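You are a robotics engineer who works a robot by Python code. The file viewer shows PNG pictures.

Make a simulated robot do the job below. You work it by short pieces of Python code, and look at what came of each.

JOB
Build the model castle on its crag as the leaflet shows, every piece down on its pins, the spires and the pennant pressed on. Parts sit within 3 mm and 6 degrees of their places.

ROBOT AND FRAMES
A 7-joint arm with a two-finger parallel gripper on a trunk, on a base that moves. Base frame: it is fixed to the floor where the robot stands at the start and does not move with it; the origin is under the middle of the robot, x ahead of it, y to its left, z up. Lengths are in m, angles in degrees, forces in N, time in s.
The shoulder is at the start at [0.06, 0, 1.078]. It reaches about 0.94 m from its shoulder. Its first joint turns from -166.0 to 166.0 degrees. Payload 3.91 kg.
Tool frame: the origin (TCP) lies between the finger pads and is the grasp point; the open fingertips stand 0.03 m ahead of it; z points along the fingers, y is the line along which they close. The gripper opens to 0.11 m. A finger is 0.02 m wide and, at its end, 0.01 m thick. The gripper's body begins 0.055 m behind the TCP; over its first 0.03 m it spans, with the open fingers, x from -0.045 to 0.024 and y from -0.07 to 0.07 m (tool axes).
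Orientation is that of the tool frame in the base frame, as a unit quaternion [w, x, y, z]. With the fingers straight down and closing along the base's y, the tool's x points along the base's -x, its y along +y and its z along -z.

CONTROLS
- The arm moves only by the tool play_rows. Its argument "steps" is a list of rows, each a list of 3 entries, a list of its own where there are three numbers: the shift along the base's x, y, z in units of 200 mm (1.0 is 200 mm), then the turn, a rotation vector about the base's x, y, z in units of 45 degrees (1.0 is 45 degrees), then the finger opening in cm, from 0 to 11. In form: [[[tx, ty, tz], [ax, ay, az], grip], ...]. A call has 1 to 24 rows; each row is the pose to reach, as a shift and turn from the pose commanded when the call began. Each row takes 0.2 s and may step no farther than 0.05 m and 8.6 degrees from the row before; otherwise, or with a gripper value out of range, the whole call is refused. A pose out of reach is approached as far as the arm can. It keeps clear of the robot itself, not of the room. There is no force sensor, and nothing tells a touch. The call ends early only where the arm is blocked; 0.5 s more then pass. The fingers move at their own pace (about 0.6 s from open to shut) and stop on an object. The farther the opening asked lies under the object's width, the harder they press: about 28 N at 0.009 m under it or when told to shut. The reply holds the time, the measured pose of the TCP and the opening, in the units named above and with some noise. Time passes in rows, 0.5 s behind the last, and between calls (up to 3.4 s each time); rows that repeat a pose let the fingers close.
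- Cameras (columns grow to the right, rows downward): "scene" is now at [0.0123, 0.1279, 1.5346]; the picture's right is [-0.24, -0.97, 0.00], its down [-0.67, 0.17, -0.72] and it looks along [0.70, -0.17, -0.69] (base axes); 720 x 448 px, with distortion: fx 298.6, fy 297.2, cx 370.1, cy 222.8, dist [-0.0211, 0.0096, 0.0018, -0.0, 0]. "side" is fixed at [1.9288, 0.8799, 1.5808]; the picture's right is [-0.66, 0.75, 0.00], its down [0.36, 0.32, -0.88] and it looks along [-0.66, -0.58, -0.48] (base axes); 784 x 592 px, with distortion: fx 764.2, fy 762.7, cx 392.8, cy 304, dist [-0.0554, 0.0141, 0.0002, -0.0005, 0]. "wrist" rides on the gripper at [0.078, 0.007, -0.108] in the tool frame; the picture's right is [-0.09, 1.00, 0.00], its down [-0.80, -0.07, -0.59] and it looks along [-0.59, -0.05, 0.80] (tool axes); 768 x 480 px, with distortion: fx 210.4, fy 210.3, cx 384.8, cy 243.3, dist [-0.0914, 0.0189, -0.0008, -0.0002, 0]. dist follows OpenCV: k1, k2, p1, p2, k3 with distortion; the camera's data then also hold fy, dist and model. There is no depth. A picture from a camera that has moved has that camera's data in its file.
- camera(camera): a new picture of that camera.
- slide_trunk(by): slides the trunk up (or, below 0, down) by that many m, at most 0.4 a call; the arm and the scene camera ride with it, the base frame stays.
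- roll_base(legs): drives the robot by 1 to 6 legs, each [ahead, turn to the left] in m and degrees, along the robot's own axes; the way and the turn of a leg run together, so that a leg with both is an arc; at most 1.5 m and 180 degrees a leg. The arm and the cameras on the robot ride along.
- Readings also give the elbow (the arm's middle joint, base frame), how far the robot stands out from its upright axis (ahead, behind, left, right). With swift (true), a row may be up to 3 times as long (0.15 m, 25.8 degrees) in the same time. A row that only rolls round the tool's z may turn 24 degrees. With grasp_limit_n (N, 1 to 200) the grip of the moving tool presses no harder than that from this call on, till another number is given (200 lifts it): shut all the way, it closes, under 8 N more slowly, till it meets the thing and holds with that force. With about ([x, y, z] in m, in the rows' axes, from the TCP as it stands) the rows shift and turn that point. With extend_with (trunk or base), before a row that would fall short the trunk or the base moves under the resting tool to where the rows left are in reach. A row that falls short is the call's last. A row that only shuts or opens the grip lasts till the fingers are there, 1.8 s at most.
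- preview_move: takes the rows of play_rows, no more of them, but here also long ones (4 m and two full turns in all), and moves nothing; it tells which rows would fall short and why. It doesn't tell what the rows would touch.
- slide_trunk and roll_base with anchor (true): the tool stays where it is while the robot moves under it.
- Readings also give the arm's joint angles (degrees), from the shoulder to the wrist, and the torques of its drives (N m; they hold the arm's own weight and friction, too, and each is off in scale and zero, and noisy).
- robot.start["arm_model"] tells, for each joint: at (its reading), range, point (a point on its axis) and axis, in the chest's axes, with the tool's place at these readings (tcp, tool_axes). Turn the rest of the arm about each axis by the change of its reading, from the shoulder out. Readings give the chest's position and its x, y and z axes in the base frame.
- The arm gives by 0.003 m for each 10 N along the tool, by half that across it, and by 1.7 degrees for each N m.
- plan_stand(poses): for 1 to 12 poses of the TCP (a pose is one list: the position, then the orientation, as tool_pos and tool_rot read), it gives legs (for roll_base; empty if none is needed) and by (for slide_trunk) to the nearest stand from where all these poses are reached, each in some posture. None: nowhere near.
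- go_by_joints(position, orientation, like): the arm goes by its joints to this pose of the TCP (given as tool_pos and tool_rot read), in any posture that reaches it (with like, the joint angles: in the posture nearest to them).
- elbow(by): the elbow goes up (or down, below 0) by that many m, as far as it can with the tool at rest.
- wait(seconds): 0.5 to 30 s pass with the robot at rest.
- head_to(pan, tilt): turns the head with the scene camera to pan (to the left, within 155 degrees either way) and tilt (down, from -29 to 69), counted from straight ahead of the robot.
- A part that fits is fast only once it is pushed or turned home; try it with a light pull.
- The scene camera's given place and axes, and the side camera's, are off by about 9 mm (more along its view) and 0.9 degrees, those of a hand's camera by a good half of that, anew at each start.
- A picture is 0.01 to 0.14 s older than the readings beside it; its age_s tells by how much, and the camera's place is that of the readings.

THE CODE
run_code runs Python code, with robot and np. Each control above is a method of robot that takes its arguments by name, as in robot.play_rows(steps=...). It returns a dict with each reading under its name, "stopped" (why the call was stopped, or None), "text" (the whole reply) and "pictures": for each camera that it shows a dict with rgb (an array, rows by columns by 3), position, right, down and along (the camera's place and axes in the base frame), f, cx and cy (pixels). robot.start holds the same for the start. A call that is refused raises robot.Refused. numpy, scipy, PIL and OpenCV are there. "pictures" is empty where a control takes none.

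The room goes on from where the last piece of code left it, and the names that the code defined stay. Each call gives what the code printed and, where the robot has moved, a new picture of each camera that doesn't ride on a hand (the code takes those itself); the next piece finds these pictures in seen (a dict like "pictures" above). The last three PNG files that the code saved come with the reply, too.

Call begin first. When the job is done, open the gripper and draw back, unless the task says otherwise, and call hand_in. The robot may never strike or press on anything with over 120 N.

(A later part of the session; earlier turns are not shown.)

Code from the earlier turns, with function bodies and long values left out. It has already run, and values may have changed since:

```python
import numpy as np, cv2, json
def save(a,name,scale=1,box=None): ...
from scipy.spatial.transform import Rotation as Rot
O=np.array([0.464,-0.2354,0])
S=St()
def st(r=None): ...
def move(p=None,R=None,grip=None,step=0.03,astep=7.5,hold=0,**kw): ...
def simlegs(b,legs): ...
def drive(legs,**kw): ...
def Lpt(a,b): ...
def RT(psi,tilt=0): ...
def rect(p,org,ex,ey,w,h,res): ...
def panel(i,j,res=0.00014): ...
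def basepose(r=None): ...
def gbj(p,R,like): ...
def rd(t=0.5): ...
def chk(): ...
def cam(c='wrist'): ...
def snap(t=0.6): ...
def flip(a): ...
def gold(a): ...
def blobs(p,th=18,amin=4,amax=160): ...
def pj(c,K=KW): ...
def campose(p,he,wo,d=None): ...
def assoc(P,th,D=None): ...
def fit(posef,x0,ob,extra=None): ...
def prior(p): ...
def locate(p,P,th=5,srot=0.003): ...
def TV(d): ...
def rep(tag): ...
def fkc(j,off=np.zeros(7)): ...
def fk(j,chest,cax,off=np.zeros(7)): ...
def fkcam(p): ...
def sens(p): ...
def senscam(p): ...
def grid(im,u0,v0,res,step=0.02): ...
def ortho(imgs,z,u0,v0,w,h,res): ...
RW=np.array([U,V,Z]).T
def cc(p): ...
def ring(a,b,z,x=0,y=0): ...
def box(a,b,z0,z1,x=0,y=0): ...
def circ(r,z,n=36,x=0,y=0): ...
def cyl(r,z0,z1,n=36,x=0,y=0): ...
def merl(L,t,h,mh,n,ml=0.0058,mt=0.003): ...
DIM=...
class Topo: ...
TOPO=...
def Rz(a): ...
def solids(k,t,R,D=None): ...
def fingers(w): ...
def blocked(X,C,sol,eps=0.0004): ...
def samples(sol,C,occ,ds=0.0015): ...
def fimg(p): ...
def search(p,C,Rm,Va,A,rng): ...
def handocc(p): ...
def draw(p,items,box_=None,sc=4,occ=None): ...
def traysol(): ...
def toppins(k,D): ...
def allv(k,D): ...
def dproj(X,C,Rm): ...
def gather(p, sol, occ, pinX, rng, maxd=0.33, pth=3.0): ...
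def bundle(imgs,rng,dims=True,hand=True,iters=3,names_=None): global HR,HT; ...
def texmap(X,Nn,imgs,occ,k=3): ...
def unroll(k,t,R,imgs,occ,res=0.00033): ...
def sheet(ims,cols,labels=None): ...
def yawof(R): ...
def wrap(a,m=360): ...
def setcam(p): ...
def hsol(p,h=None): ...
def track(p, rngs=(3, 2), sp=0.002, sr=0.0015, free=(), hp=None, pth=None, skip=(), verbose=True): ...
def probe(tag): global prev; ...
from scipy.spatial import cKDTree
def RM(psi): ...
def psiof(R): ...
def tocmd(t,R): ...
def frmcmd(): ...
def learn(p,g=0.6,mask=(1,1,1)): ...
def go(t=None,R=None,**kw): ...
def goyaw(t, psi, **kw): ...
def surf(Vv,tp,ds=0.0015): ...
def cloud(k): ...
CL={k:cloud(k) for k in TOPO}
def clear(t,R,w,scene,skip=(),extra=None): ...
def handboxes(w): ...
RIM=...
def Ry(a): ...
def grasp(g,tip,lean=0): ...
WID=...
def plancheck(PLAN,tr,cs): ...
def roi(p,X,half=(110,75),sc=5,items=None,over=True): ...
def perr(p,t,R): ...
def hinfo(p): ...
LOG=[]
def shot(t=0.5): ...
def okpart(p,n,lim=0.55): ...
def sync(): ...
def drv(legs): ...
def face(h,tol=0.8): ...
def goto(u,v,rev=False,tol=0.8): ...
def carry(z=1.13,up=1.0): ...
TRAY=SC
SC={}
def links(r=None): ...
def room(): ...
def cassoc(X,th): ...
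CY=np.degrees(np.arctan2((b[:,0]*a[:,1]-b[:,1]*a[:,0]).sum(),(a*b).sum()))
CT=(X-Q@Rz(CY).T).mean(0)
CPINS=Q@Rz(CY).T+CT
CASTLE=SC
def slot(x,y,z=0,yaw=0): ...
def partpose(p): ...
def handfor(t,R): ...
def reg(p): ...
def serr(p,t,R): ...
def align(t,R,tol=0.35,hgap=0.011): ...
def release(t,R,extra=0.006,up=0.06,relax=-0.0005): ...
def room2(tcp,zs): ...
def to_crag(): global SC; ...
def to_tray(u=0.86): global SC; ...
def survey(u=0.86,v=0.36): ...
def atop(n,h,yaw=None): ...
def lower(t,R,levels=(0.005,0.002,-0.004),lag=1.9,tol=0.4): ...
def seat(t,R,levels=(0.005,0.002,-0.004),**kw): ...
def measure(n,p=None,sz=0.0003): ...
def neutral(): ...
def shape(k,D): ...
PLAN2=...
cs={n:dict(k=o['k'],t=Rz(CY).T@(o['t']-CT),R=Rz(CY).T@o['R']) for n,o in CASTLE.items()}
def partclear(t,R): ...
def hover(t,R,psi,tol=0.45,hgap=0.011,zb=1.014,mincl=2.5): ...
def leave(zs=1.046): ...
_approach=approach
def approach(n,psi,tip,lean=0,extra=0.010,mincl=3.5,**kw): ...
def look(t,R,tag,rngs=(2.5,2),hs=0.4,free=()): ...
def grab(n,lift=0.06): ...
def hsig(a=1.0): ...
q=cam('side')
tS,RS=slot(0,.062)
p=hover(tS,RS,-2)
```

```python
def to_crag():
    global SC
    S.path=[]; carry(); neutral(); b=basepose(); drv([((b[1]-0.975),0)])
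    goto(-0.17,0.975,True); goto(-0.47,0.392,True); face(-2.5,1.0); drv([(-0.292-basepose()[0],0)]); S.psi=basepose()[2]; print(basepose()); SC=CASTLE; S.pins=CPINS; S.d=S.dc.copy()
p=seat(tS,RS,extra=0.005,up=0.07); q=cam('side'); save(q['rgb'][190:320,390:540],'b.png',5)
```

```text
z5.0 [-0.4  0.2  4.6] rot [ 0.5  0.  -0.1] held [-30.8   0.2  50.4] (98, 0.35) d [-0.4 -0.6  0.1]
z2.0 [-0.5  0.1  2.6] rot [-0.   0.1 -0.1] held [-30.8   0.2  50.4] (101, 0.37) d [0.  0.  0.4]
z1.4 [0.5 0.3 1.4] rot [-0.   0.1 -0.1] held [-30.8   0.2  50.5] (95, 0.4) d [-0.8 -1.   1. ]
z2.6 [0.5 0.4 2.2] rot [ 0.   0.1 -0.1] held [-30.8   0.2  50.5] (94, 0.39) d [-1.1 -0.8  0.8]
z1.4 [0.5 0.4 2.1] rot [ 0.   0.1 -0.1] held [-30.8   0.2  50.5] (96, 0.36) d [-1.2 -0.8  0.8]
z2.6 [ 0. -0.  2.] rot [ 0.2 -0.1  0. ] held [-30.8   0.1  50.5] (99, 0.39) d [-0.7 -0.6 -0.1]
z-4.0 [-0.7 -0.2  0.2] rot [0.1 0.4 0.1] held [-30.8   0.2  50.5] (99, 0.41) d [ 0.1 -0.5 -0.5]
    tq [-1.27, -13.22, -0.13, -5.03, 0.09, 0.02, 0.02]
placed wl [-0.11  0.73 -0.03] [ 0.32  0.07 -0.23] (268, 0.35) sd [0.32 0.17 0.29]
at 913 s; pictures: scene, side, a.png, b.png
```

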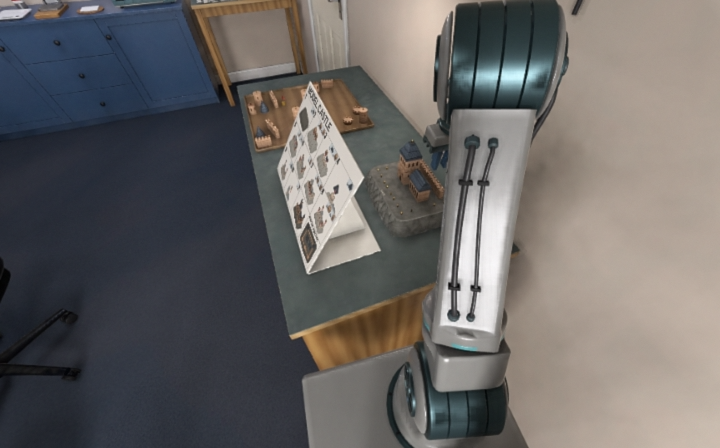

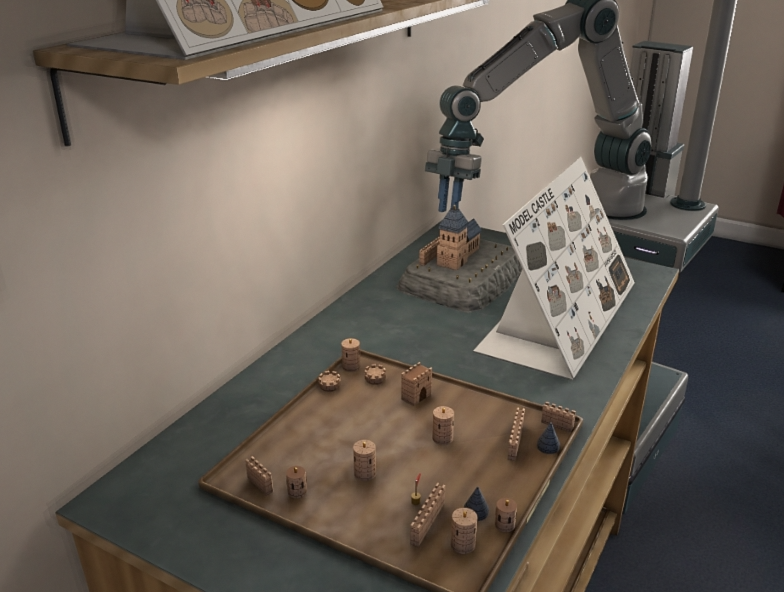

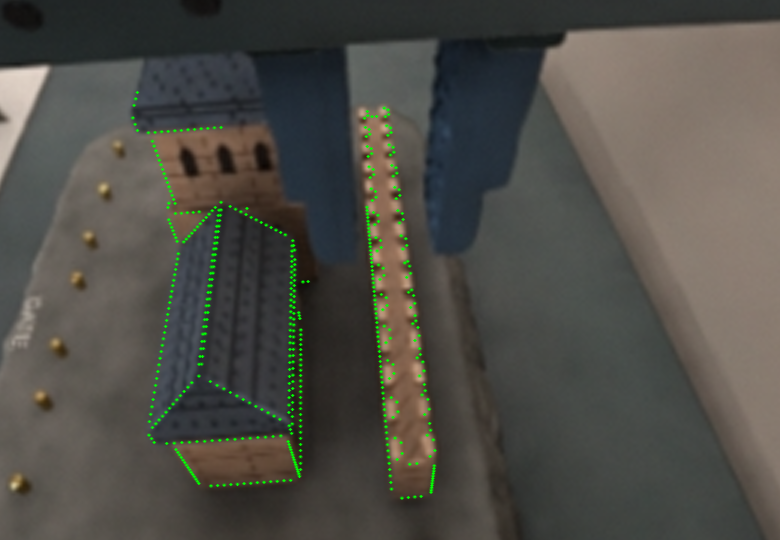

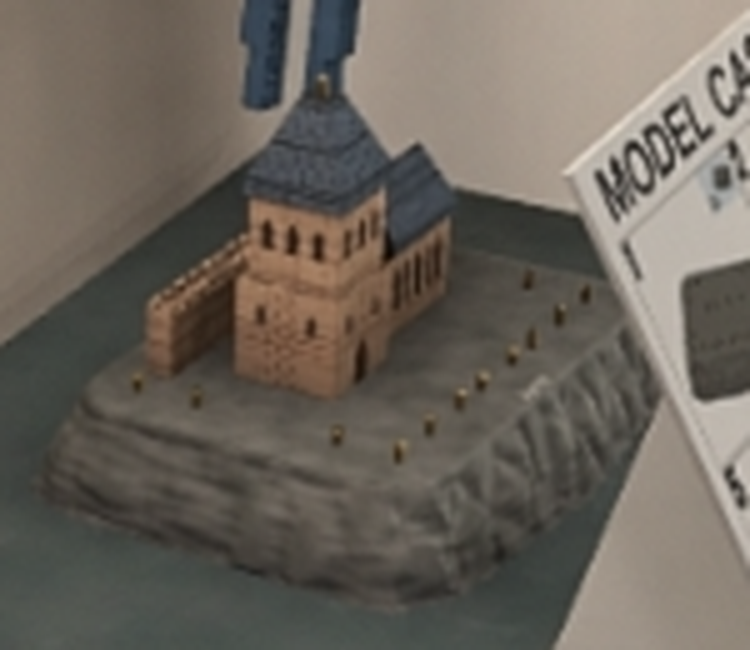

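```python
def pathok(th,Rh,w,z,wp,part=None,m=0.010):
    X=np.vstack([CL[o['k']][::2]@o['R'].T+o['t'] for o in SC.values()]+[CPINS+[0,0,0.003]]); tr=cKDTree(X)
    for f in np.linspace(0,1,int(np.hypot(th[0]-wp[0],th[1]-wp[1])/0.012)+2):
        q=np.r_[np.array(wp)*(1-f)+th[:2]*f,z]; Xl=(X-q)@Rh
        for nm,c,h in handboxes(w):
            if np.linalg.norm(np.maximum(abs(Xl-c)-h,0),axis=1).min()<m: return False
        if part is not None and tr.query(part@Rh.T+q,distance_upper_bound=0.05)[0].min()<m: return False
    return True
def wayp(th): return [0.07,float(np.clip(th[1],0.13,0.24))]
def hover(t,R,psi,tol=0.5,hgap=0.011,mincl=2.5,wp=None):
    th,Rh=handfor(t,R); assert abs(wrap(psiof(Rh)-psi))<20,(psiof(Rh),psi); h=S.held; w=WID[h['k']]; wp=wp or wayp(th)
    part=CL[h['k']][::4]@h['R'].T+h['t']; zs=th[2]+0.04
    while not pathok(th,Rh,w,zs,wp,part,0.012): zs+=0.008
    cl=min((clear(th+[0,0,dz],Rh,w+0.005,SC)[0] for dz in np.arange(0,zs-th[2],0.008)),key=lambda c:c[2]); print('zs %.3f'%zs,'hand clear',cl,'part clear',partclear(t+[0,0,0.012],R)); assert cl[2]>mincl
    goyaw([0.06,0.23,1.05],psi); go([*wp,zs],Rh,step=0.02)
    go([th[0],th[1],zs],Rh,step=0.015); print(room(),S.r['joint angles'])
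    p,e,er=look(t,R,'high',(5,3,2),0.6); reg(p); learn(p,0.8); bad={k:v for k,v in p['q'].items() if v[1]>0.6 and v[0]>25}
    if bad: print('misfit',bad)
    for dz,step in((0.075,0.012),(0.035,0.006),(hgap+0.004,0.004)):
        if th[2]+dz<zs-0.015:
            th,Rh=handfor(t,R); go(th+[0,0,dz],Rh,step=step); p,e,er=look(t,R,'+%d'%(dz*1000)); learn(p,0.7)
    return align(t,R,tol,hgap)
def leave():
    t,R=frmcmd(); wp=wayp(t); z=t[2]
    while not pathok(t,R,S.grip/100,z,wp,None,0.012): z+=0.008
    if z>t[2]: go([t[0],t[1],z],step=0.008)
    go([*wp,z],step=0.02); go([0.06,0.23,max(z,1.05)],RM(S.psi)); goyaw([0.06,0.23,1.06],np.clip(S.psi,-30,30),step=0.03); carry()
to_tray(0.92); neutral(); survey(0.95,0.42)
p=approach('wm1',4,(-.028,0,.017),lean=-10)
save(roi(p,p['tcp']-[0,0,0.03],(130,100),3),'a.png')
```

```text
[[-0.179, 0.98, 63.942], [0.923, 0.975, -0.301]] [  0.9204   0.8773 -90.9383]
  trk d [ 0.69  0.47 -0.28] [ 0.01 -0.04  0.05] n 1095 med 0.18
misfit {}
clear [('tD', 'fing', np.float64(14.2)), ('flag', 'tip', np.float64(43.5))] part [0.981  0.4605 0.8256] -175.96 (184, 0.14)
above [-1.1896 -1.4637 20.2895] [-0.0962  0.2319 -0.0303] (185, 0.22)
at [ 0.1   0.38 -0.76] [ 0.4   0.12 -0.03] (185, 0.34)
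at 954 s; pictures: scene, side, a.png
```

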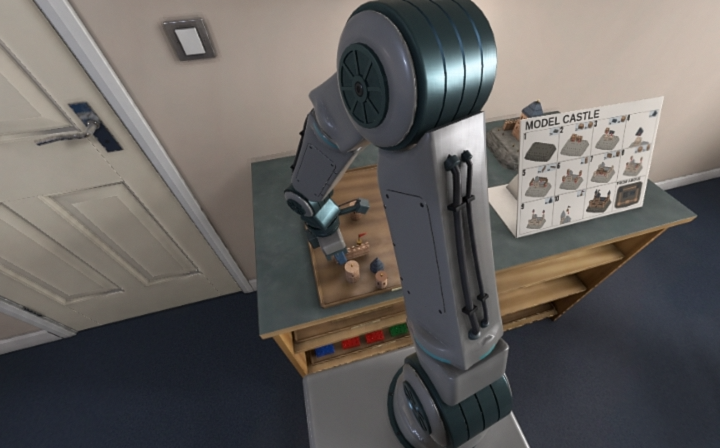

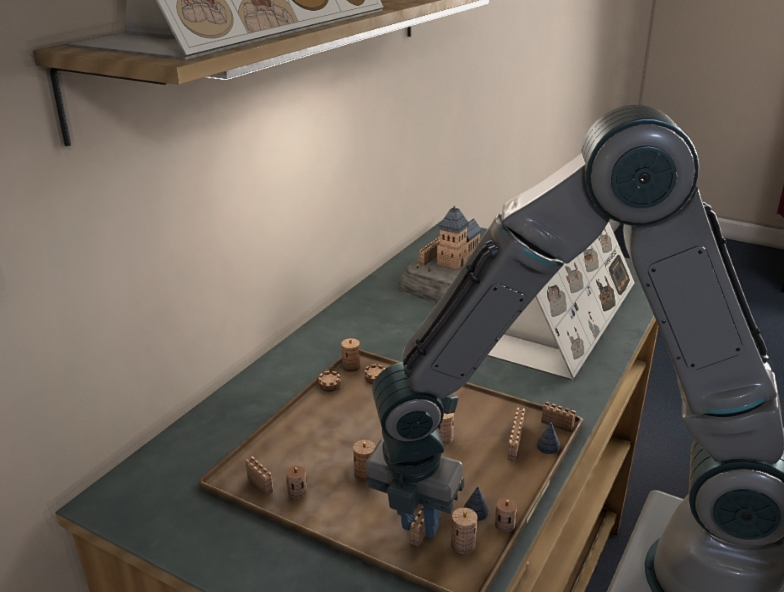

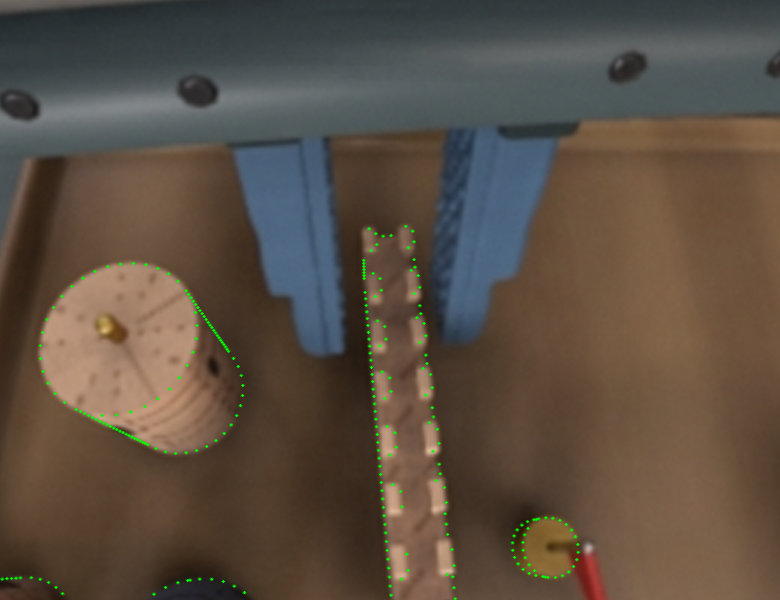

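```python
p=grab('wm1',0.07); to_crag()
tS,RS=slot(-.092,0,0,90); p=hover(tS,RS,88)
save(roi(p,tS+[0,0,0.03],(130,110),3),'a.png')
```

```text
width 0.0113 held prior [24.7976 -0.7107 50.9114]
held wm1 [24.93  0.25 50.87] ypr [179.97  10.15   0.05] (133, 0.43) w 0.0113
[-0.2982  0.3857 -2.4907]
zs 1.063 hand clear ('pyr', 'body', np.float64(11.0)) part clear [(17.1, 'wl'), (27.9, 'keepL')]
axis-dist shelf 0.119 leaflet 0.170 wall 0.246 [3.9, 40.0, -12.0, 59.0, -2.2, 79.3, -102.7]
high [  2.   -0.2 149.7] rot [-0.2 -0.1 -0. ] held [24.7  0.2 50.9] (135, 0.28) d [ 0.5 -0.4 -2. ]
misfit {'wl': (343, 1.23)}
+75 [-1.1 -0.7 77.1] rot [-0.1 -0.1  0.1] held [24.7  0.1 50.9] (122, 0.51) d [ 0.1 -0.2  0.7]
+35 [ 1.1 -0.7 34.2] rot [-0.1 -0.   0. ] held [24.6  0.  50.9] (134, 0.51) d [-0.3  0.2 -0.4]
+15 [-1.1  0.3 13.8] rot [-0.   0.1  0. ] held [24.6  0.1 50.9] (122, 0.44) d [-0.  -0.1  0.3]
align [ 0.2  0.3 11.9] rot [ 0.  -0.1  0.1] held [24.5  0.1 51. ] (129, 0.42) d [-0.3  0.6  0.1]
at 1003 s; pictures: scene, side, a.png
```

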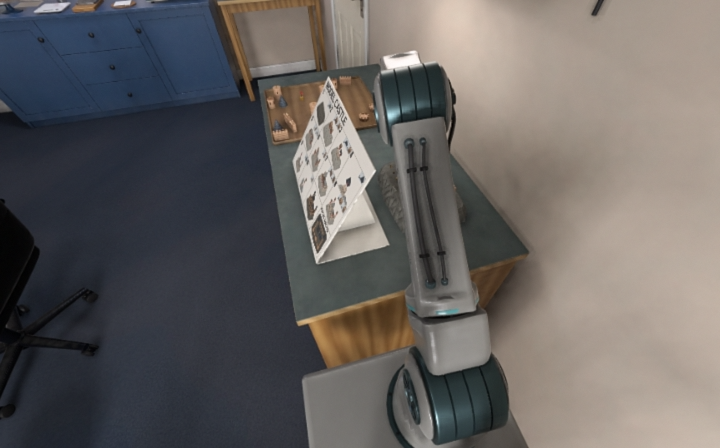

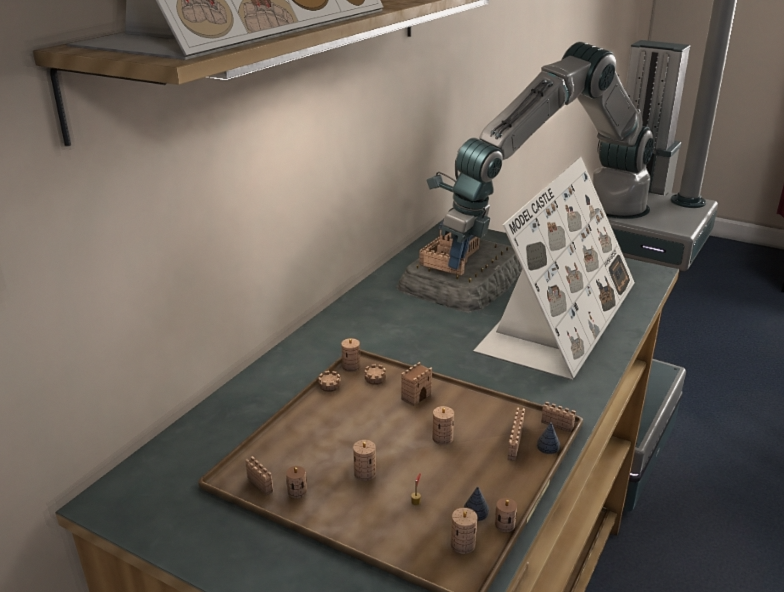

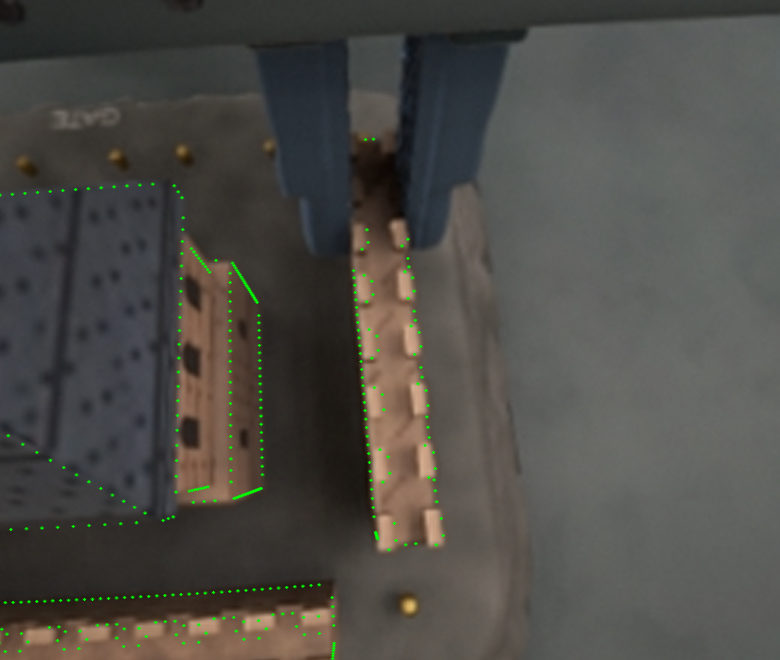

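```python
def refit(n,ps):
    for p in ps:
        rnd=SC[n]['k'] in('tower','turret','spire','flag')
        track(p,(3,2,2),free={n:[0.001,0.001,0.0001,0.001,0.001,1e-5 if rnd else 0.008]},verbose=False); o=SC[n]; t,R=o['slot']
        print('refit',n,(Rz(CY).T@(o['t']-t)*1000).round(2),round(wrap(yawof(o['R'])-yawof(R)),2),p['q'].get(n)); o['t'][2]=t[2]; o['R']=Rz(yawof(o['R']))
refit('wl',LOG[-5:])
p=align(tS,RS,0.6)
p=seat(tS,RS,extra=0.006,up=0.07)
```

```text
refit wl [-0.05  2.8   0.  ] -0.04 (304, 0.29)
refit wl [0.32 4.31 0.  ] -0.06 (289, 0.74)
refit wl [0.17 5.23 0.01] 0.09 (240, 0.63)
refit wl [ 0.54  5.8  -0.  ] -0.0 (250, 0.54)
refit wl [0.62 6.12 0.  ] 0.07 (258, 0.7)
align [ 0.6  0.  11. ] rot [-0.1  0.1  0.1] held [24.5  0.1 51. ] (127, 0.46) d [-0.1  0.3  0.1]
z5.0 [-1.  -0.8  5.9] rot [-0.1 -0.   0.1] held [24.5  0.1 51. ] (131, 0.36) d [0.2 0.5 0.3]
z2.0 [-0.1  0.   2.3] rot [-0.2 -0.1  0.1] held [24.4  0.1 51.1] (132, 0.36) d [-0.6  0.5 -0.1]
z-4.0 [-0.5  0.8 -0.6] rot [0.1 0.2 0.1] held [24.4  0.1 51.1] (122, 0.36) d [0.1 0.3 0.6]
    tq [0.19, -18.51, -1.25, -5.98, -0.07, 0.02, 0.03]
placed wm1 [-0.46  1.63 -0.  ] [-0.04  0.11  0.2 ] (169, 0.17) sd [0.17 0.27 0.29]
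at 1015 s; pictures: scene, side, a.png
```

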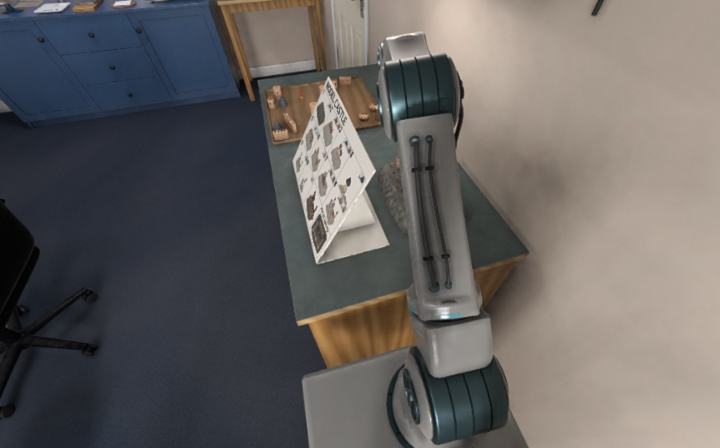

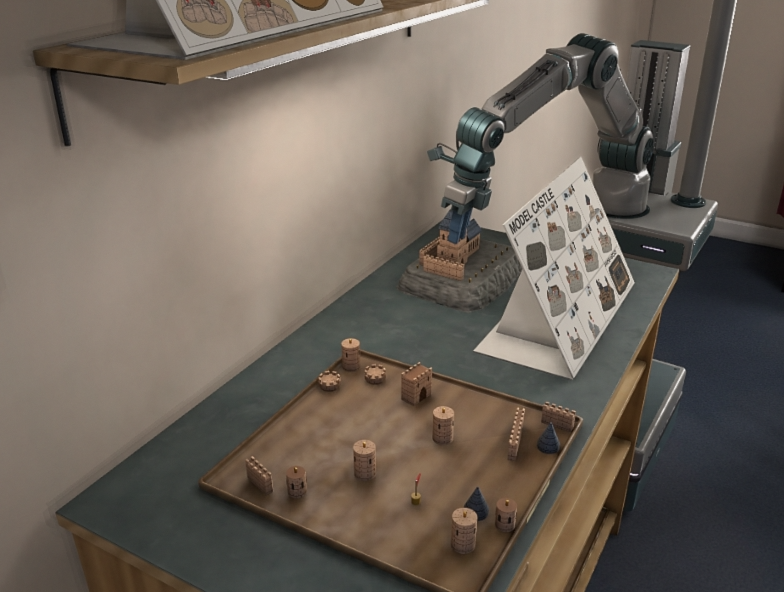

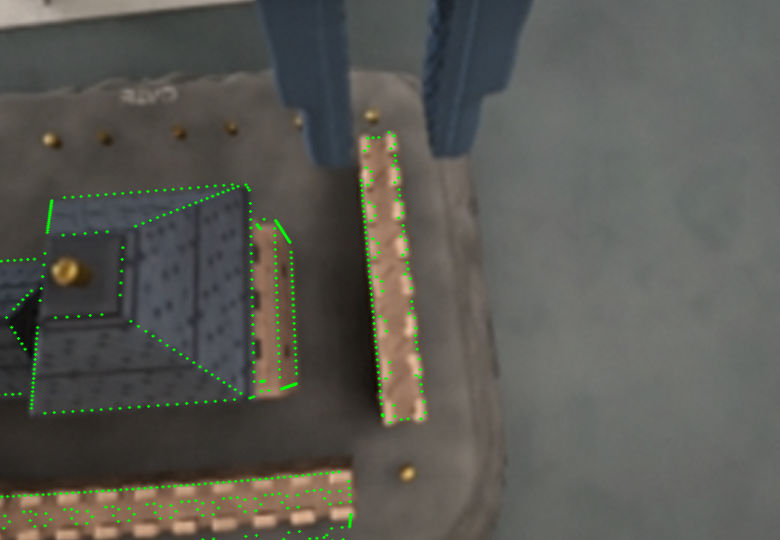

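```python
for n in('wl','wm1'): SC[n]['t']=SC[n]['slot'][0].copy(); SC[n]['R']=SC[n]['slot'][1].copy()
def top(p,z,x0,y0,w,h,res,outl=()):
    Rc=Rz(CY); org=CT+Rc@[x0,y0,z]; im=rect(cc(p),O+RW@org,RW@Rc[:,0],-RW@Rc[:,1],w,h,res)
    for P_ in outl:
        for a,b in zip(P_,np.roll(P_,1,0)):
            for f in np.linspace(0,1,int(np.linalg.norm(a[:2]-b[:2])/0.002)+2):
                q=a*f+b*(1-f); cv2.circle(im,(int((q[0]-x0)/res*16),int((y0-q[1])/res*16)),12,(0,255,0),-1,cv2.LINE_AA,4)
    return im
WO=[np.array(ring(.149,.012,0,0,.062)),np.array(ring(.012,.089,0,-.092,0)),np.array(ring(.012,.089,0,.092,0))]
p1=track(setcam(S.last),(3,2),skip=('wl','wm1'))
t,R=frmcmd(); go([t[0],t[1],1.05],step=0.01); go([t[0],t[1]-0.02,1.05],RM(88)); p2=track(shot(),(3,2),skip=('wl','wm1'))
goyaw([0.37,0.15,1.05],20); p3=track(shot(),(3,2),skip=('wl','wm1')); print(room())
save(sheet([top(p,0.034,-.115,.085,.2,.15,0.00028,WO[:2]) for p in(p1,p2,p3)],2),'a.png')
for p in(p1,p2,p3):
    for n in('wl','wm1'): SC[n]['t']=SC[n]['slot'][0].copy(); SC[n]['R']=SC[n]['slot'][1].copy()
    track(p,(1.5,1.5),free={n:[0.001,0.001,0.0001,0.001,0.001,0.008] for n in('wl','wm1')},verbose=False)
    print([(n,(Rz(CY).T@(SC[n]['t']-SC[n]['slot'][0])*1000).round(2),p['q'].get(n)) for n in('wl','wm1')])
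```

```text
trk d [ 0.7  -0.21  0.91] [0.1  0.1  0.03] n 491 med 0.5
  trk d [ 0.29  0.22 -0.14] [ 0.05  0.03 -0.  ] n 665 med 0.42
  trk d [-0.11 -0.49  0.96] [ 0.15  0.05 -0.04] n 475 med 0.4
axis-dist shelf 0.121 leaflet 0.171 wall 0.162
[('wl', array([-0.14,  0.17, -0.  ]), (369, 0.43)), ('wm1', array([-0.17,  0.53, -0.  ]), (159, 0.17))]
[('wl', array([-0.04, -0.54, -0.01]), (244, 0.17)), ('wm1', array([ 0.45,  0.34, -0.  ]), (146, 0.18))]
[('wl', array([-0.48,  0.31, -0.  ]), (231, 0.27)), ('wm1', array([ 0.24,  0.44, -0.01]), (269, 0.18))]
at 1021 s; pictures: scene, side, a.png
```

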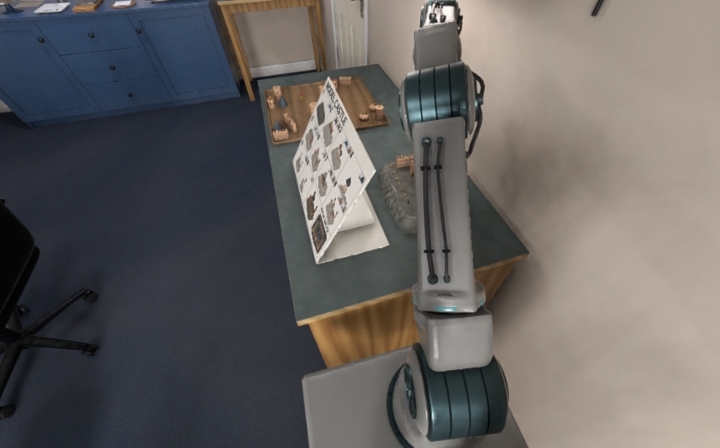

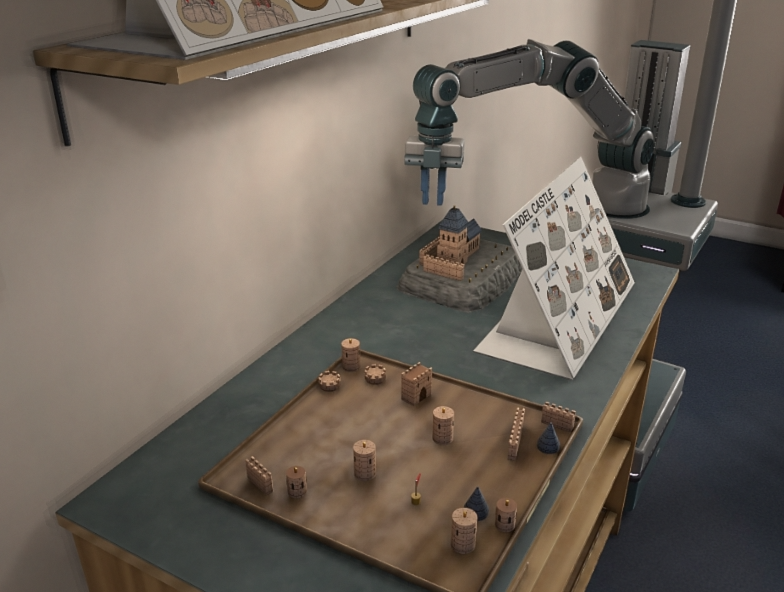

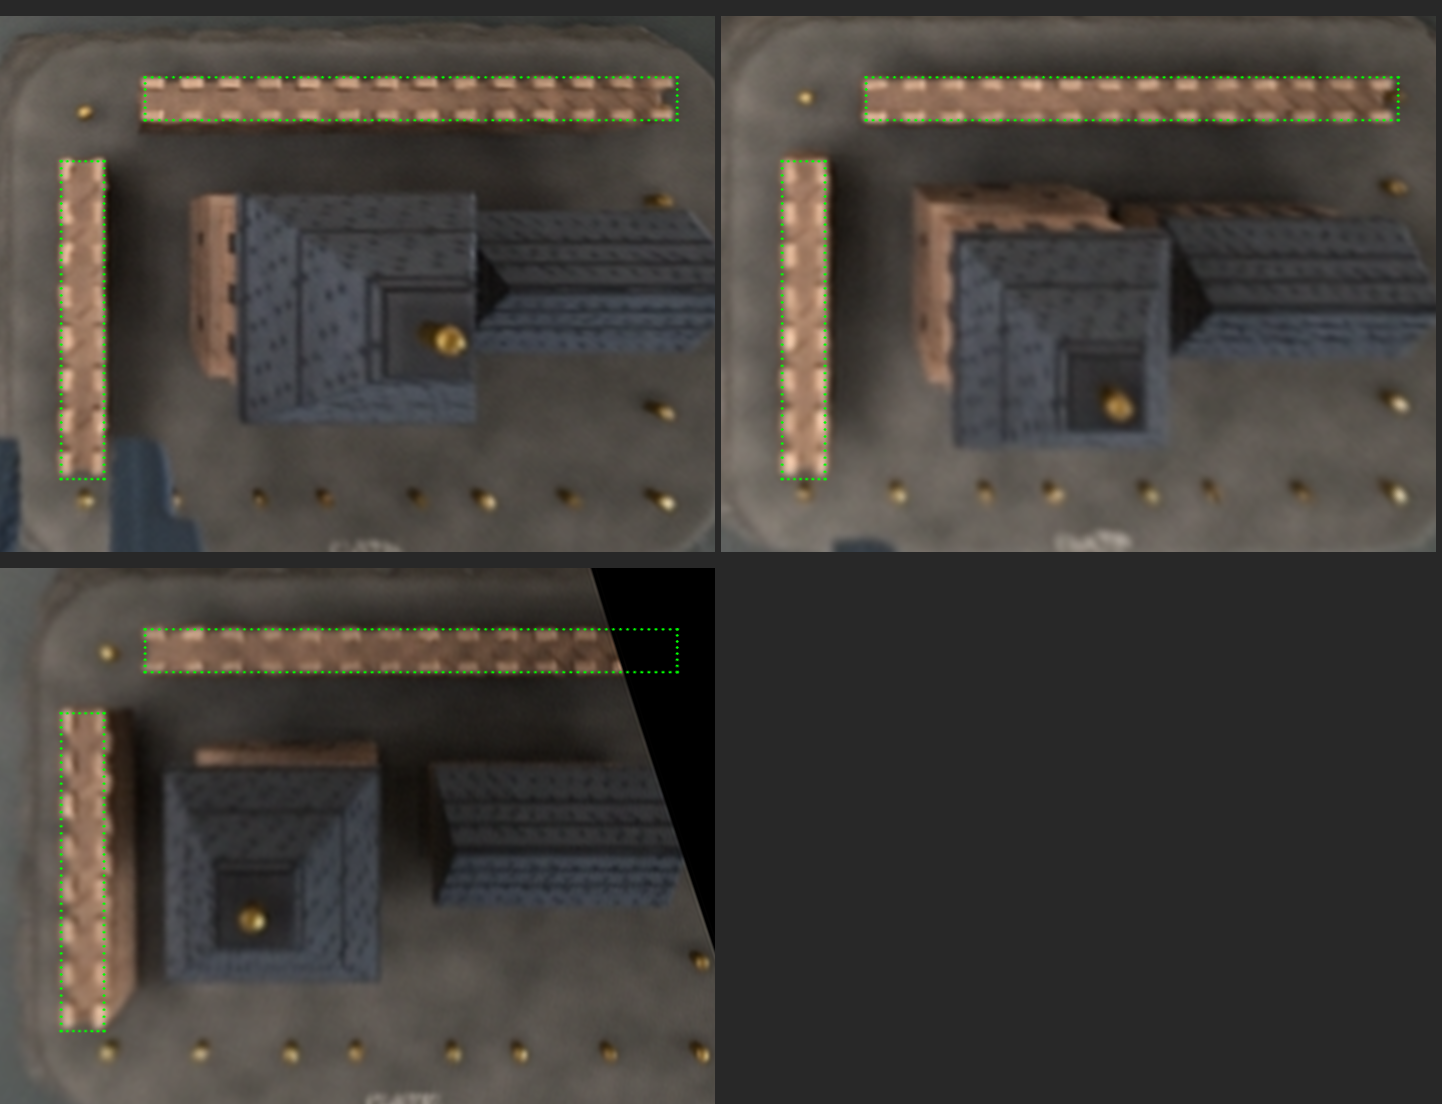

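```python
_shape2=shape
def shape(k,D):
    if k=='wl': return [box(D[k],D['wt'],0,D['wh'])]+merl(D[k],D['wt'],D['wh'],D['mh'],14,.0055)
    return _shape2(k,D)
TOPO['wl']=[Topo(v) for v in shape('wl',DIM)]; CL['wl']=cloud('wl')
def setoff(n,dx,dy): o=CASTLE[n]; o['t']=o['slot'][0]+Rz(CY)@[dx/1000,dy/1000,0]; o['R']=o['slot'][1].copy()
setoff('wl',-0.6,-0.2); setoff('wm1',0.2,0.5)
def measure(n,p=None,sz=0.0003):
    rnd=SC[n]['k'] in('tower','turret','spire','flag'); t,R=SC[n]['slot']
    p=track(p or shot(),(2,1.5,1.5),free={n:[0.001,0.001,sz,0.003,0.003,1e-5 if rnd else 0.01]},verbose=False); o=SC[n]; S.last=p
    print('placed',n,(Rz(CY).T@(o['t']-t)*1000).round(2),(Rz(CY).T@np.degrees(Rot.from_matrix(o['R']@R.T).as_rotvec())).round(2),p['q'].get(n),'sd',(p['sd'][6:9]*1000).round(2))
    o['t']=np.r_[o['t'][:2]*0.6+t[:2]*0.4,t[2]]; o['R']=Rz(yawof(R)+0.6*wrap(yawof(o['R'])-yawof(R))); return p
to_tray(0.84); neutral(); survey(0.80,0.44)
p=approach('wm2',-166,(-.026,0,.015))
save(roi(p,p['tcp']-[0,0,0.03],(130,100),3),'a.png')
```

```text
[[-0.166, 0.992, 63.487], [0.822, 0.96, -2.154]] [  0.8224   0.8737 -89.699 ]
  trk d [0.61 0.46 0.3 ] [-0.01 -0.01  0.05] n 912 med 0.2
misfit {}
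clear [('sB', 'tip', np.float64(17.5)), ('rim', 'tip', np.float64(41.2))] part [0.7615 0.5    0.8256] -166.28 (208, 0.17)
above [ 0.4731  0.8449 24.1322] [ 0.1005 -0.0404 -0.0446] (176, 0.42)
at [-0.48  0.31 -1.04] [ 0.09 -0.04  0.  ] (143, 0.41)
at [-0.41  0.29 -0.07] [0.07 0.02 0.03] (150, 0.41)
at 1063 s; pictures: scene, side, a.png
```

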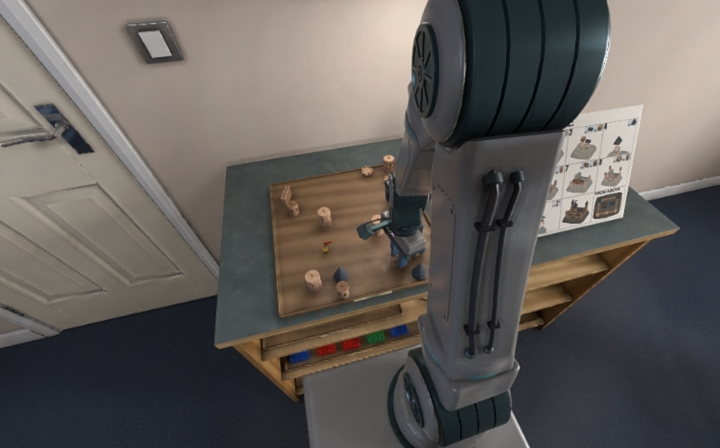

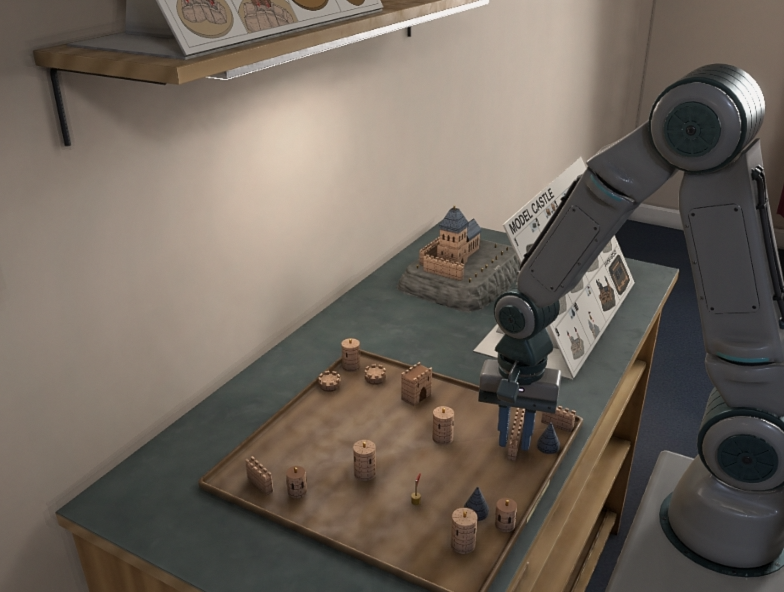

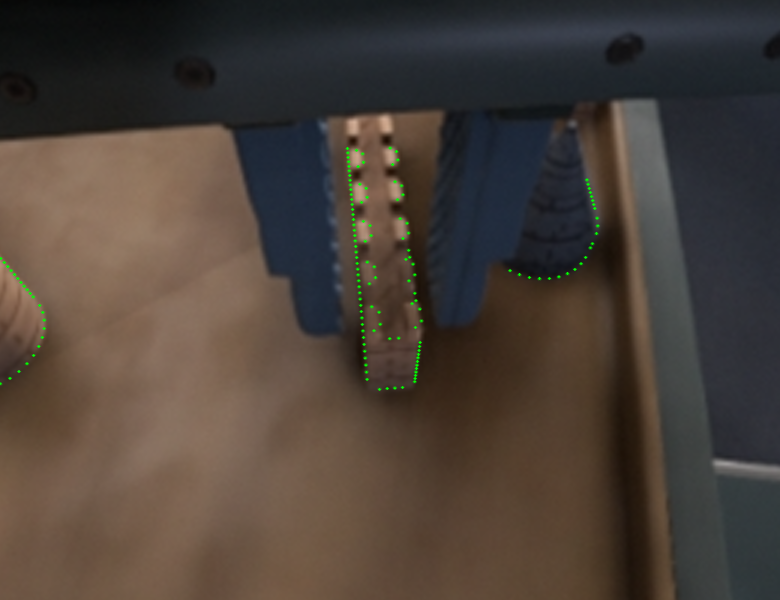

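```python
p=grab('wm2',0.07); to_crag()
tS,RS=slot(.092,0,0,90); p=hover(tS,RS,-92)
save(roi(p,tS+[0,0,0.0],(130,110),3),'a.png')
```

```text
width 0.0113 held prior [-25.6674   0.4306  44.9259]
held wm2 [-25.5    0.11  44.92] ypr [0.01 0.01 0.  ] (55, 0.24) w 0.0113
posture [-15.0, -19.5, -10.9, 122.7, -3.7, 76.3, 5.4] -> [0.0, -18.8, 0.1, 122.5, 0.1, 76.2, 0.1]
[-0.2909  0.3766 -3.4129]
zs 0.951 hand clear ('roof', 'fing', np.float64(8.3)) part clear [(16.9, 'wl'), (18.4, 'roof')]
axis-dist shelf 0.145 leaflet 0.159 wall 0.221 [15.9, 18.8, -2.3, 112.2, 0.6, 49.1, 70.5]
high [ 2.6  1.9 41. ] rot [ 0.2 -0.1  0. ] held [-25.4   0.   44.9] (56, 0.25) d [-1.5  0.4  1.2]
misfit {'keepL': (164, 0.67), 'roof': (138, 0.81)}
+15 [-0.2 -2.2 15. ] rot [-0.2  0.1  0.1] held [-25.4   0.   44.9] (64, 0.27) d [-0.8  0.3 -0.3]
align [-0.1  0.2 11.1] rot [0.2 0.  0.1] held [-25.4  -0.   44.9] (65, 0.26) d [ 0.  -0.2 -0.3]
at 1107 s; pictures: scene, side, a.png
```

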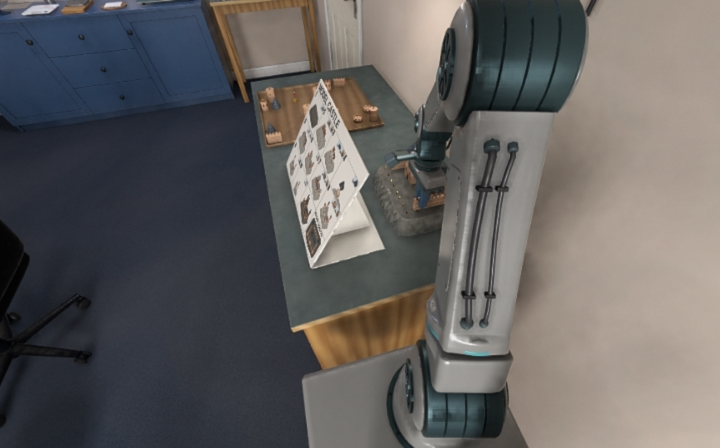

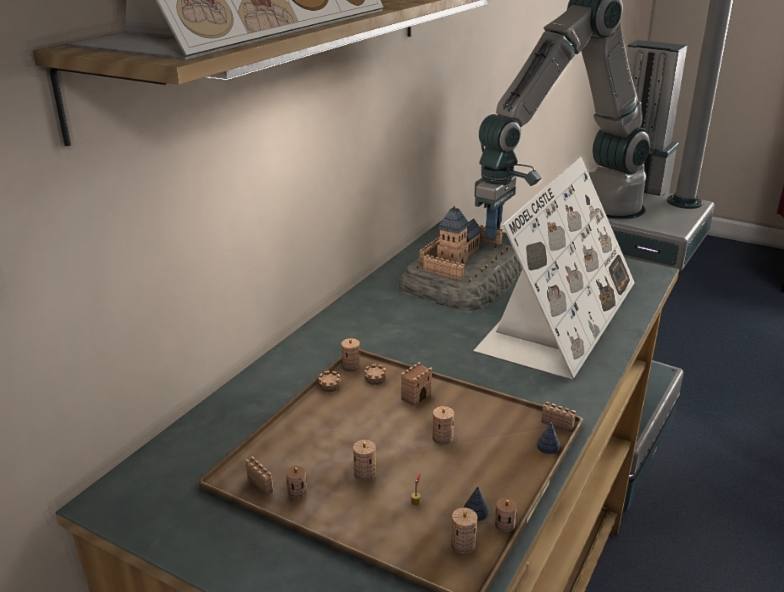

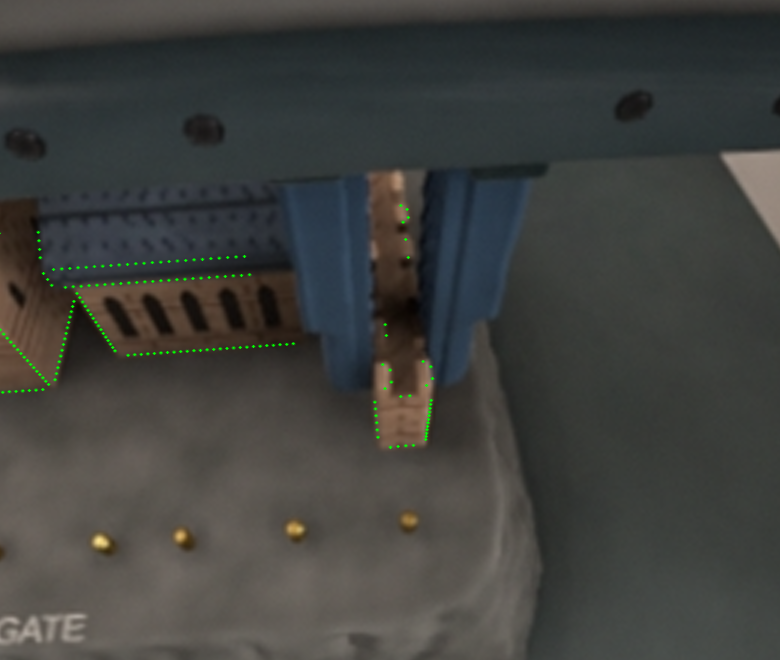

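```python
p=seat(tS,RS,extra=0.006,up=0.07)
if S.held is None:
    save(top(p,0.034,-.02,.085,.14,.16,0.0003,WO),'b.png')
    to_tray(0.9); neutral(); survey(0.93,0.36); print([round(yawof(SC[n]['R'])) for n in('tA','tB','tC','tD','uA','uB')])
    p=approach('tC',-118,(0,0,.0375))
    save(roi(p,p['tcp']-[0,0,0.04],(110,80),3),'c.png')
```

```text
z5.0 [0.8 0.  5.8] rot [0.2 0.1 0.1] held [-25.4  -0.   44.9] (63, 0.22) d [-0.4  0.  -0.4]
z2.0 [0.7 0.1 3.4] rot [ 0.2 -0.   0.1] held [-25.4  -0.   44.9] (58, 0.2) d [-0.2  0.3  0.3]
z1.4 [-0.   0.1  2. ] rot [-0.1 -0.   0. ] held [-25.4  -0.   44.9] (61, 0.26) d [-0.1  0.4 -0.1]
z-4.0 [-0.1  0.2 -0.4] rot [0.1 0.3 0.1] held [-25.5  -0.   44.9] (66, 0.26) d [-0.2  0.5 -0.1]
    tq [-0.15, -11.92, 0.21, -4.17, 0.09, 0.28, -0.05]
placed wm2 [-0.16 -0.31  0.02] [0.   0.06 0.02] (166, 0.13) sd [0.19 0.34 0.29]
[[-0.172, 0.993, 64.58], [0.897, 0.965, -2.526]] [  0.8967   0.8793 -89.7102]
  trk d [-0.06 -0.22 -0.3 ] [ 0.   -0.04 -0.  ] n 803 med 0.18
misfit {}
[6, 5, 62, 82, 14, 44]
clear [('uA', 'tip', np.float64(57.0)), ('flag', 'tip', np.float64(65.6))] part [0.9374 0.3343 0.8256] 62.0 (101, 0.24)
above [-0.5162  0.5509 26.839 ] [0.1153 0.0904 0.0456] (102, 0.26)
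at [-0.4  -0.14 -0.34] [0.12 0.09 0.05] (95, 0.33)
at 1157 s; pictures: scene, side, a.png, b.png, c.png
```

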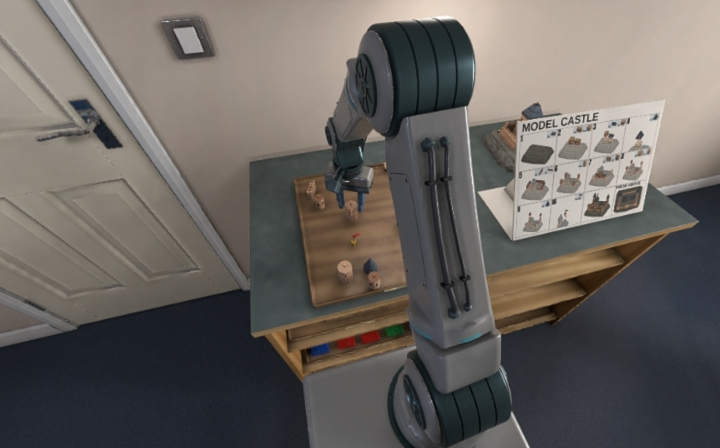

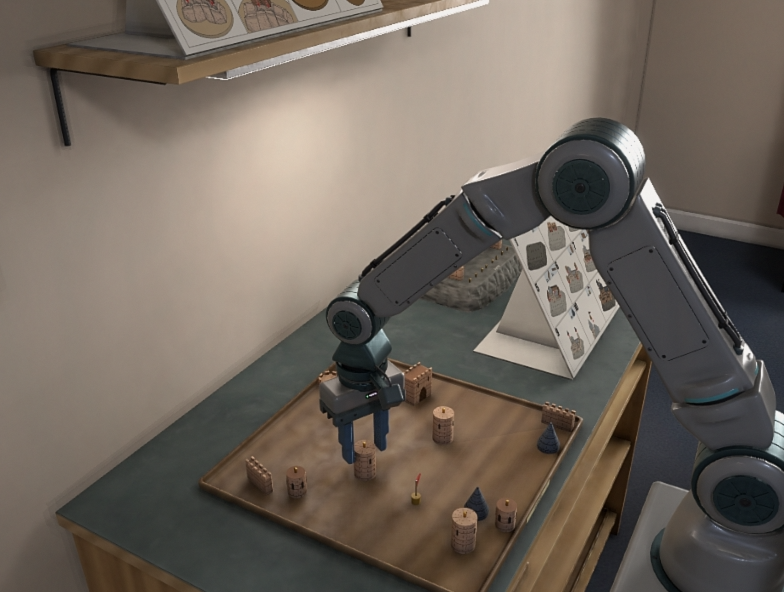

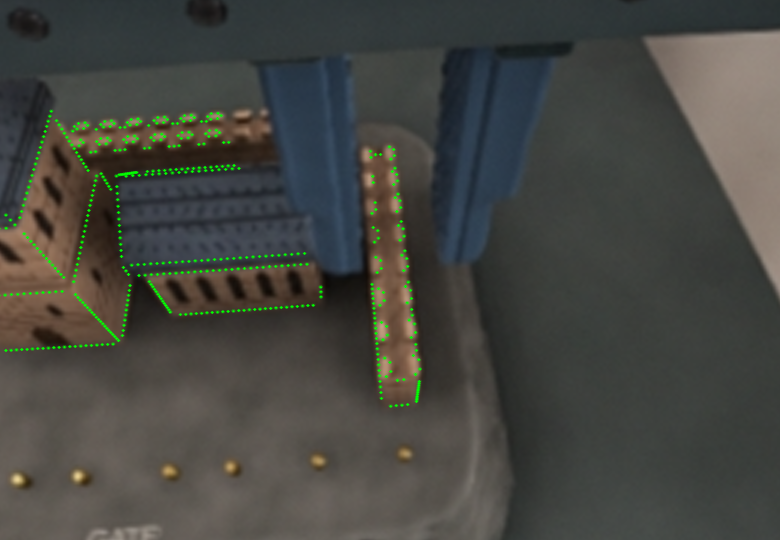

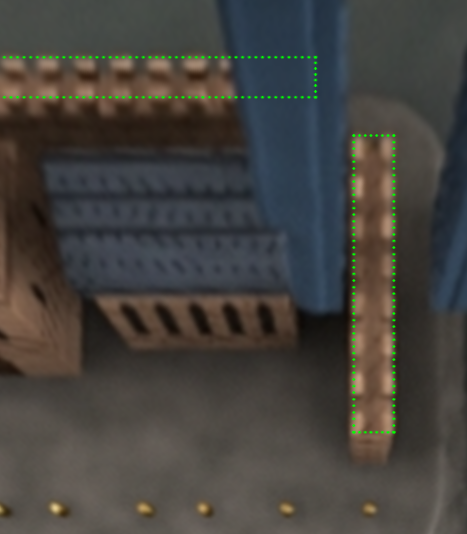

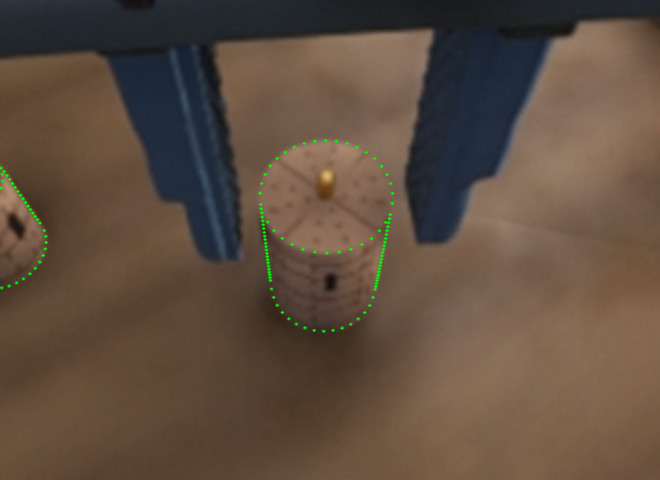

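```python
def roundR(psi,sym): return Rz(CY+round((yawof(RM(psi)@S.held['R'])-CY)/sym)*sym)
def thread(t,R,psi,bias,ztop,zs=None,**kw):
    tb=t+Rz(CY)@np.r_[bias,0]/1000
    hover(tb,R,psi,hgap=ztop+0.004,**kw)
    for z in(ztop-0.003,0.015):
        th,Rh=handfor(tb,R); go(th+[0,0,z],Rh,step=0.0015); p,e,er=look(tb,R,'t%.0f'%(z*1000),hs=0.6)
        if e[2]>z*1000+2.2: print('NOT FOLLOWING'); return p
        learn(p,0.5)
    return align(t,R,0.5)
def align(t,R,tol=0.35,hgap=0.011):
    L=CL[S.held['k']][:,0].max(); h0=hgap
    for i in range(8):
        th,Rh=handfor(t,R)
        if i and np.linalg.norm(tocmd(th+[0,0,hgap],Rh)[0]-S.p)<0.0012: hgap=hgap+(0.0013 if hgap<h0+0.0005 else -0.0013)
        go(th+[0,0,hgap],Rh,step=0.002); p,e,er=look(t,R,'align')
        if np.hypot(*e[:2])<tol+0.03*i and abs(np.radians(er[2]))*L*1000<0.3+0.03*i: learn(p,0.4); break
        learn(p,0.6)
    return p
p=grab('tC',0.07); to_crag()
tS,_=slot(-.092,.062); RS=roundR(-2.4,90); p=thread(tS,RS,-2,(-1.5,1.5),0.034)
save(roi(p,tS+[0,0,0.03],(110,90),4),'a.png')
```

```text
width 0.0306 held prior [ 0.2373  0.4449 67.1586]
held tC [ 0.4   0.17 67.11] ypr [179.95  -0.19  -0.12] (63, 0.2) w 0.0306
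[-0.2898  0.3765 -2.6593]
zs 1.013 hand clear ('wm1', 'tip', np.float64(3.4)) part clear [(2.6, 'wm1'), (2.7, 'wl')]
axis-dist shelf 0.140 leaflet 0.176 wall 0.127 [13.0, 46.7, -16.4, 55.0, 12.0, 79.4, -27.1]
high [ 0.2 -1.2 80.4] rot [-0.1  0.2  0.2] held [ 0.4  0.3 67.1] (66, 0.13) d [ 0.4 -0.3 -0.6]
misfit {'keepL': (45, 0.63)}
+35 [-0.7  0.7 33.4] rot [-0.1  0.1 -0.3] held [ 0.4  0.3 67.1] (65, 0.17) d [ 0.5  0.1 -1.2]
+42 [ 0.3 -0.2 41.5] rot [-0.2 -0.2  0. ] held [ 0.4  0.4 67.1] (67, 0.15) d [ 0.3 -0.3 -0.6]
align [-0.3 -0.4 37.4] rot [-0.1 -0.2 -0. ] held [ 0.3  0.3 67.1] (67, 0.21) d [ 0.5  0.4 -0.8]
align [-0.4 -0.4 39.1] rot [-0.2 -0.2  0. ] held [ 0.3  0.3 67.1] (67, 0.16) d [ 0.2  0.  -0.6]
align [ 0.  -0.6 38.8] rot [-0.   0.4  0. ] held [ 0.4  0.4 67.1] (66, 0.17) d [ 0.7  0.3 -0.3]
align [ 0.5  0.3 39.8] rot [ 0.1 -0.1  0. ] held [ 0.3  0.3 67.1] (67, 0.16) d [ 0.7 -0.1 -0.4]
t31 [-0.2  1.7 30.7] rot [ 0.2 -0.2  0. ] held [ 0.3  0.3 67.1] (66, 0.2) d [ 0.3 -0.1 -0.7]
t15 [-0.5 -0.9 15.2] rot [ 0.2 -0.2  0. ] held [ 0.2  0.3 67.1] (65, 0.25) d [ 0.4  0.4 -1.3]
align [ 0.7 -0.2 10.5] rot [ 0.1 -0.2 -0. ] held [ 0.3  0.4 67.1] (61, 0.24) d [ 0.4  0.3 -0.6]
align [-0.8 -1.  12.4] rot [-0.1  0.1  0. ] held [ 0.3  0.4 67.1] (64, 0.24) d [ 0.6 -0.  -0.6]
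align [-0.7  0.  10.9] rot [-0.1  0.1 -0. ] held [ 0.3  0.3 67.1] (63, 0.28) d [ 0.6  0.3 -0.5]
align [ 0.5  0.8 12.6] rot [-0.   0.2 -0. ] held [ 0.3  0.3 67.1] (64, 0.29) d [ 0.7  0.  -0.3]
align [-0.  -0.3 11.2] rot [-0.1  0.1 -0. ] held [ 0.3  0.3 67.1] (62, 0.25) d [ 0.5  0.3 -1.4]
at 1215 s; pictures: scene, side, a.png
```

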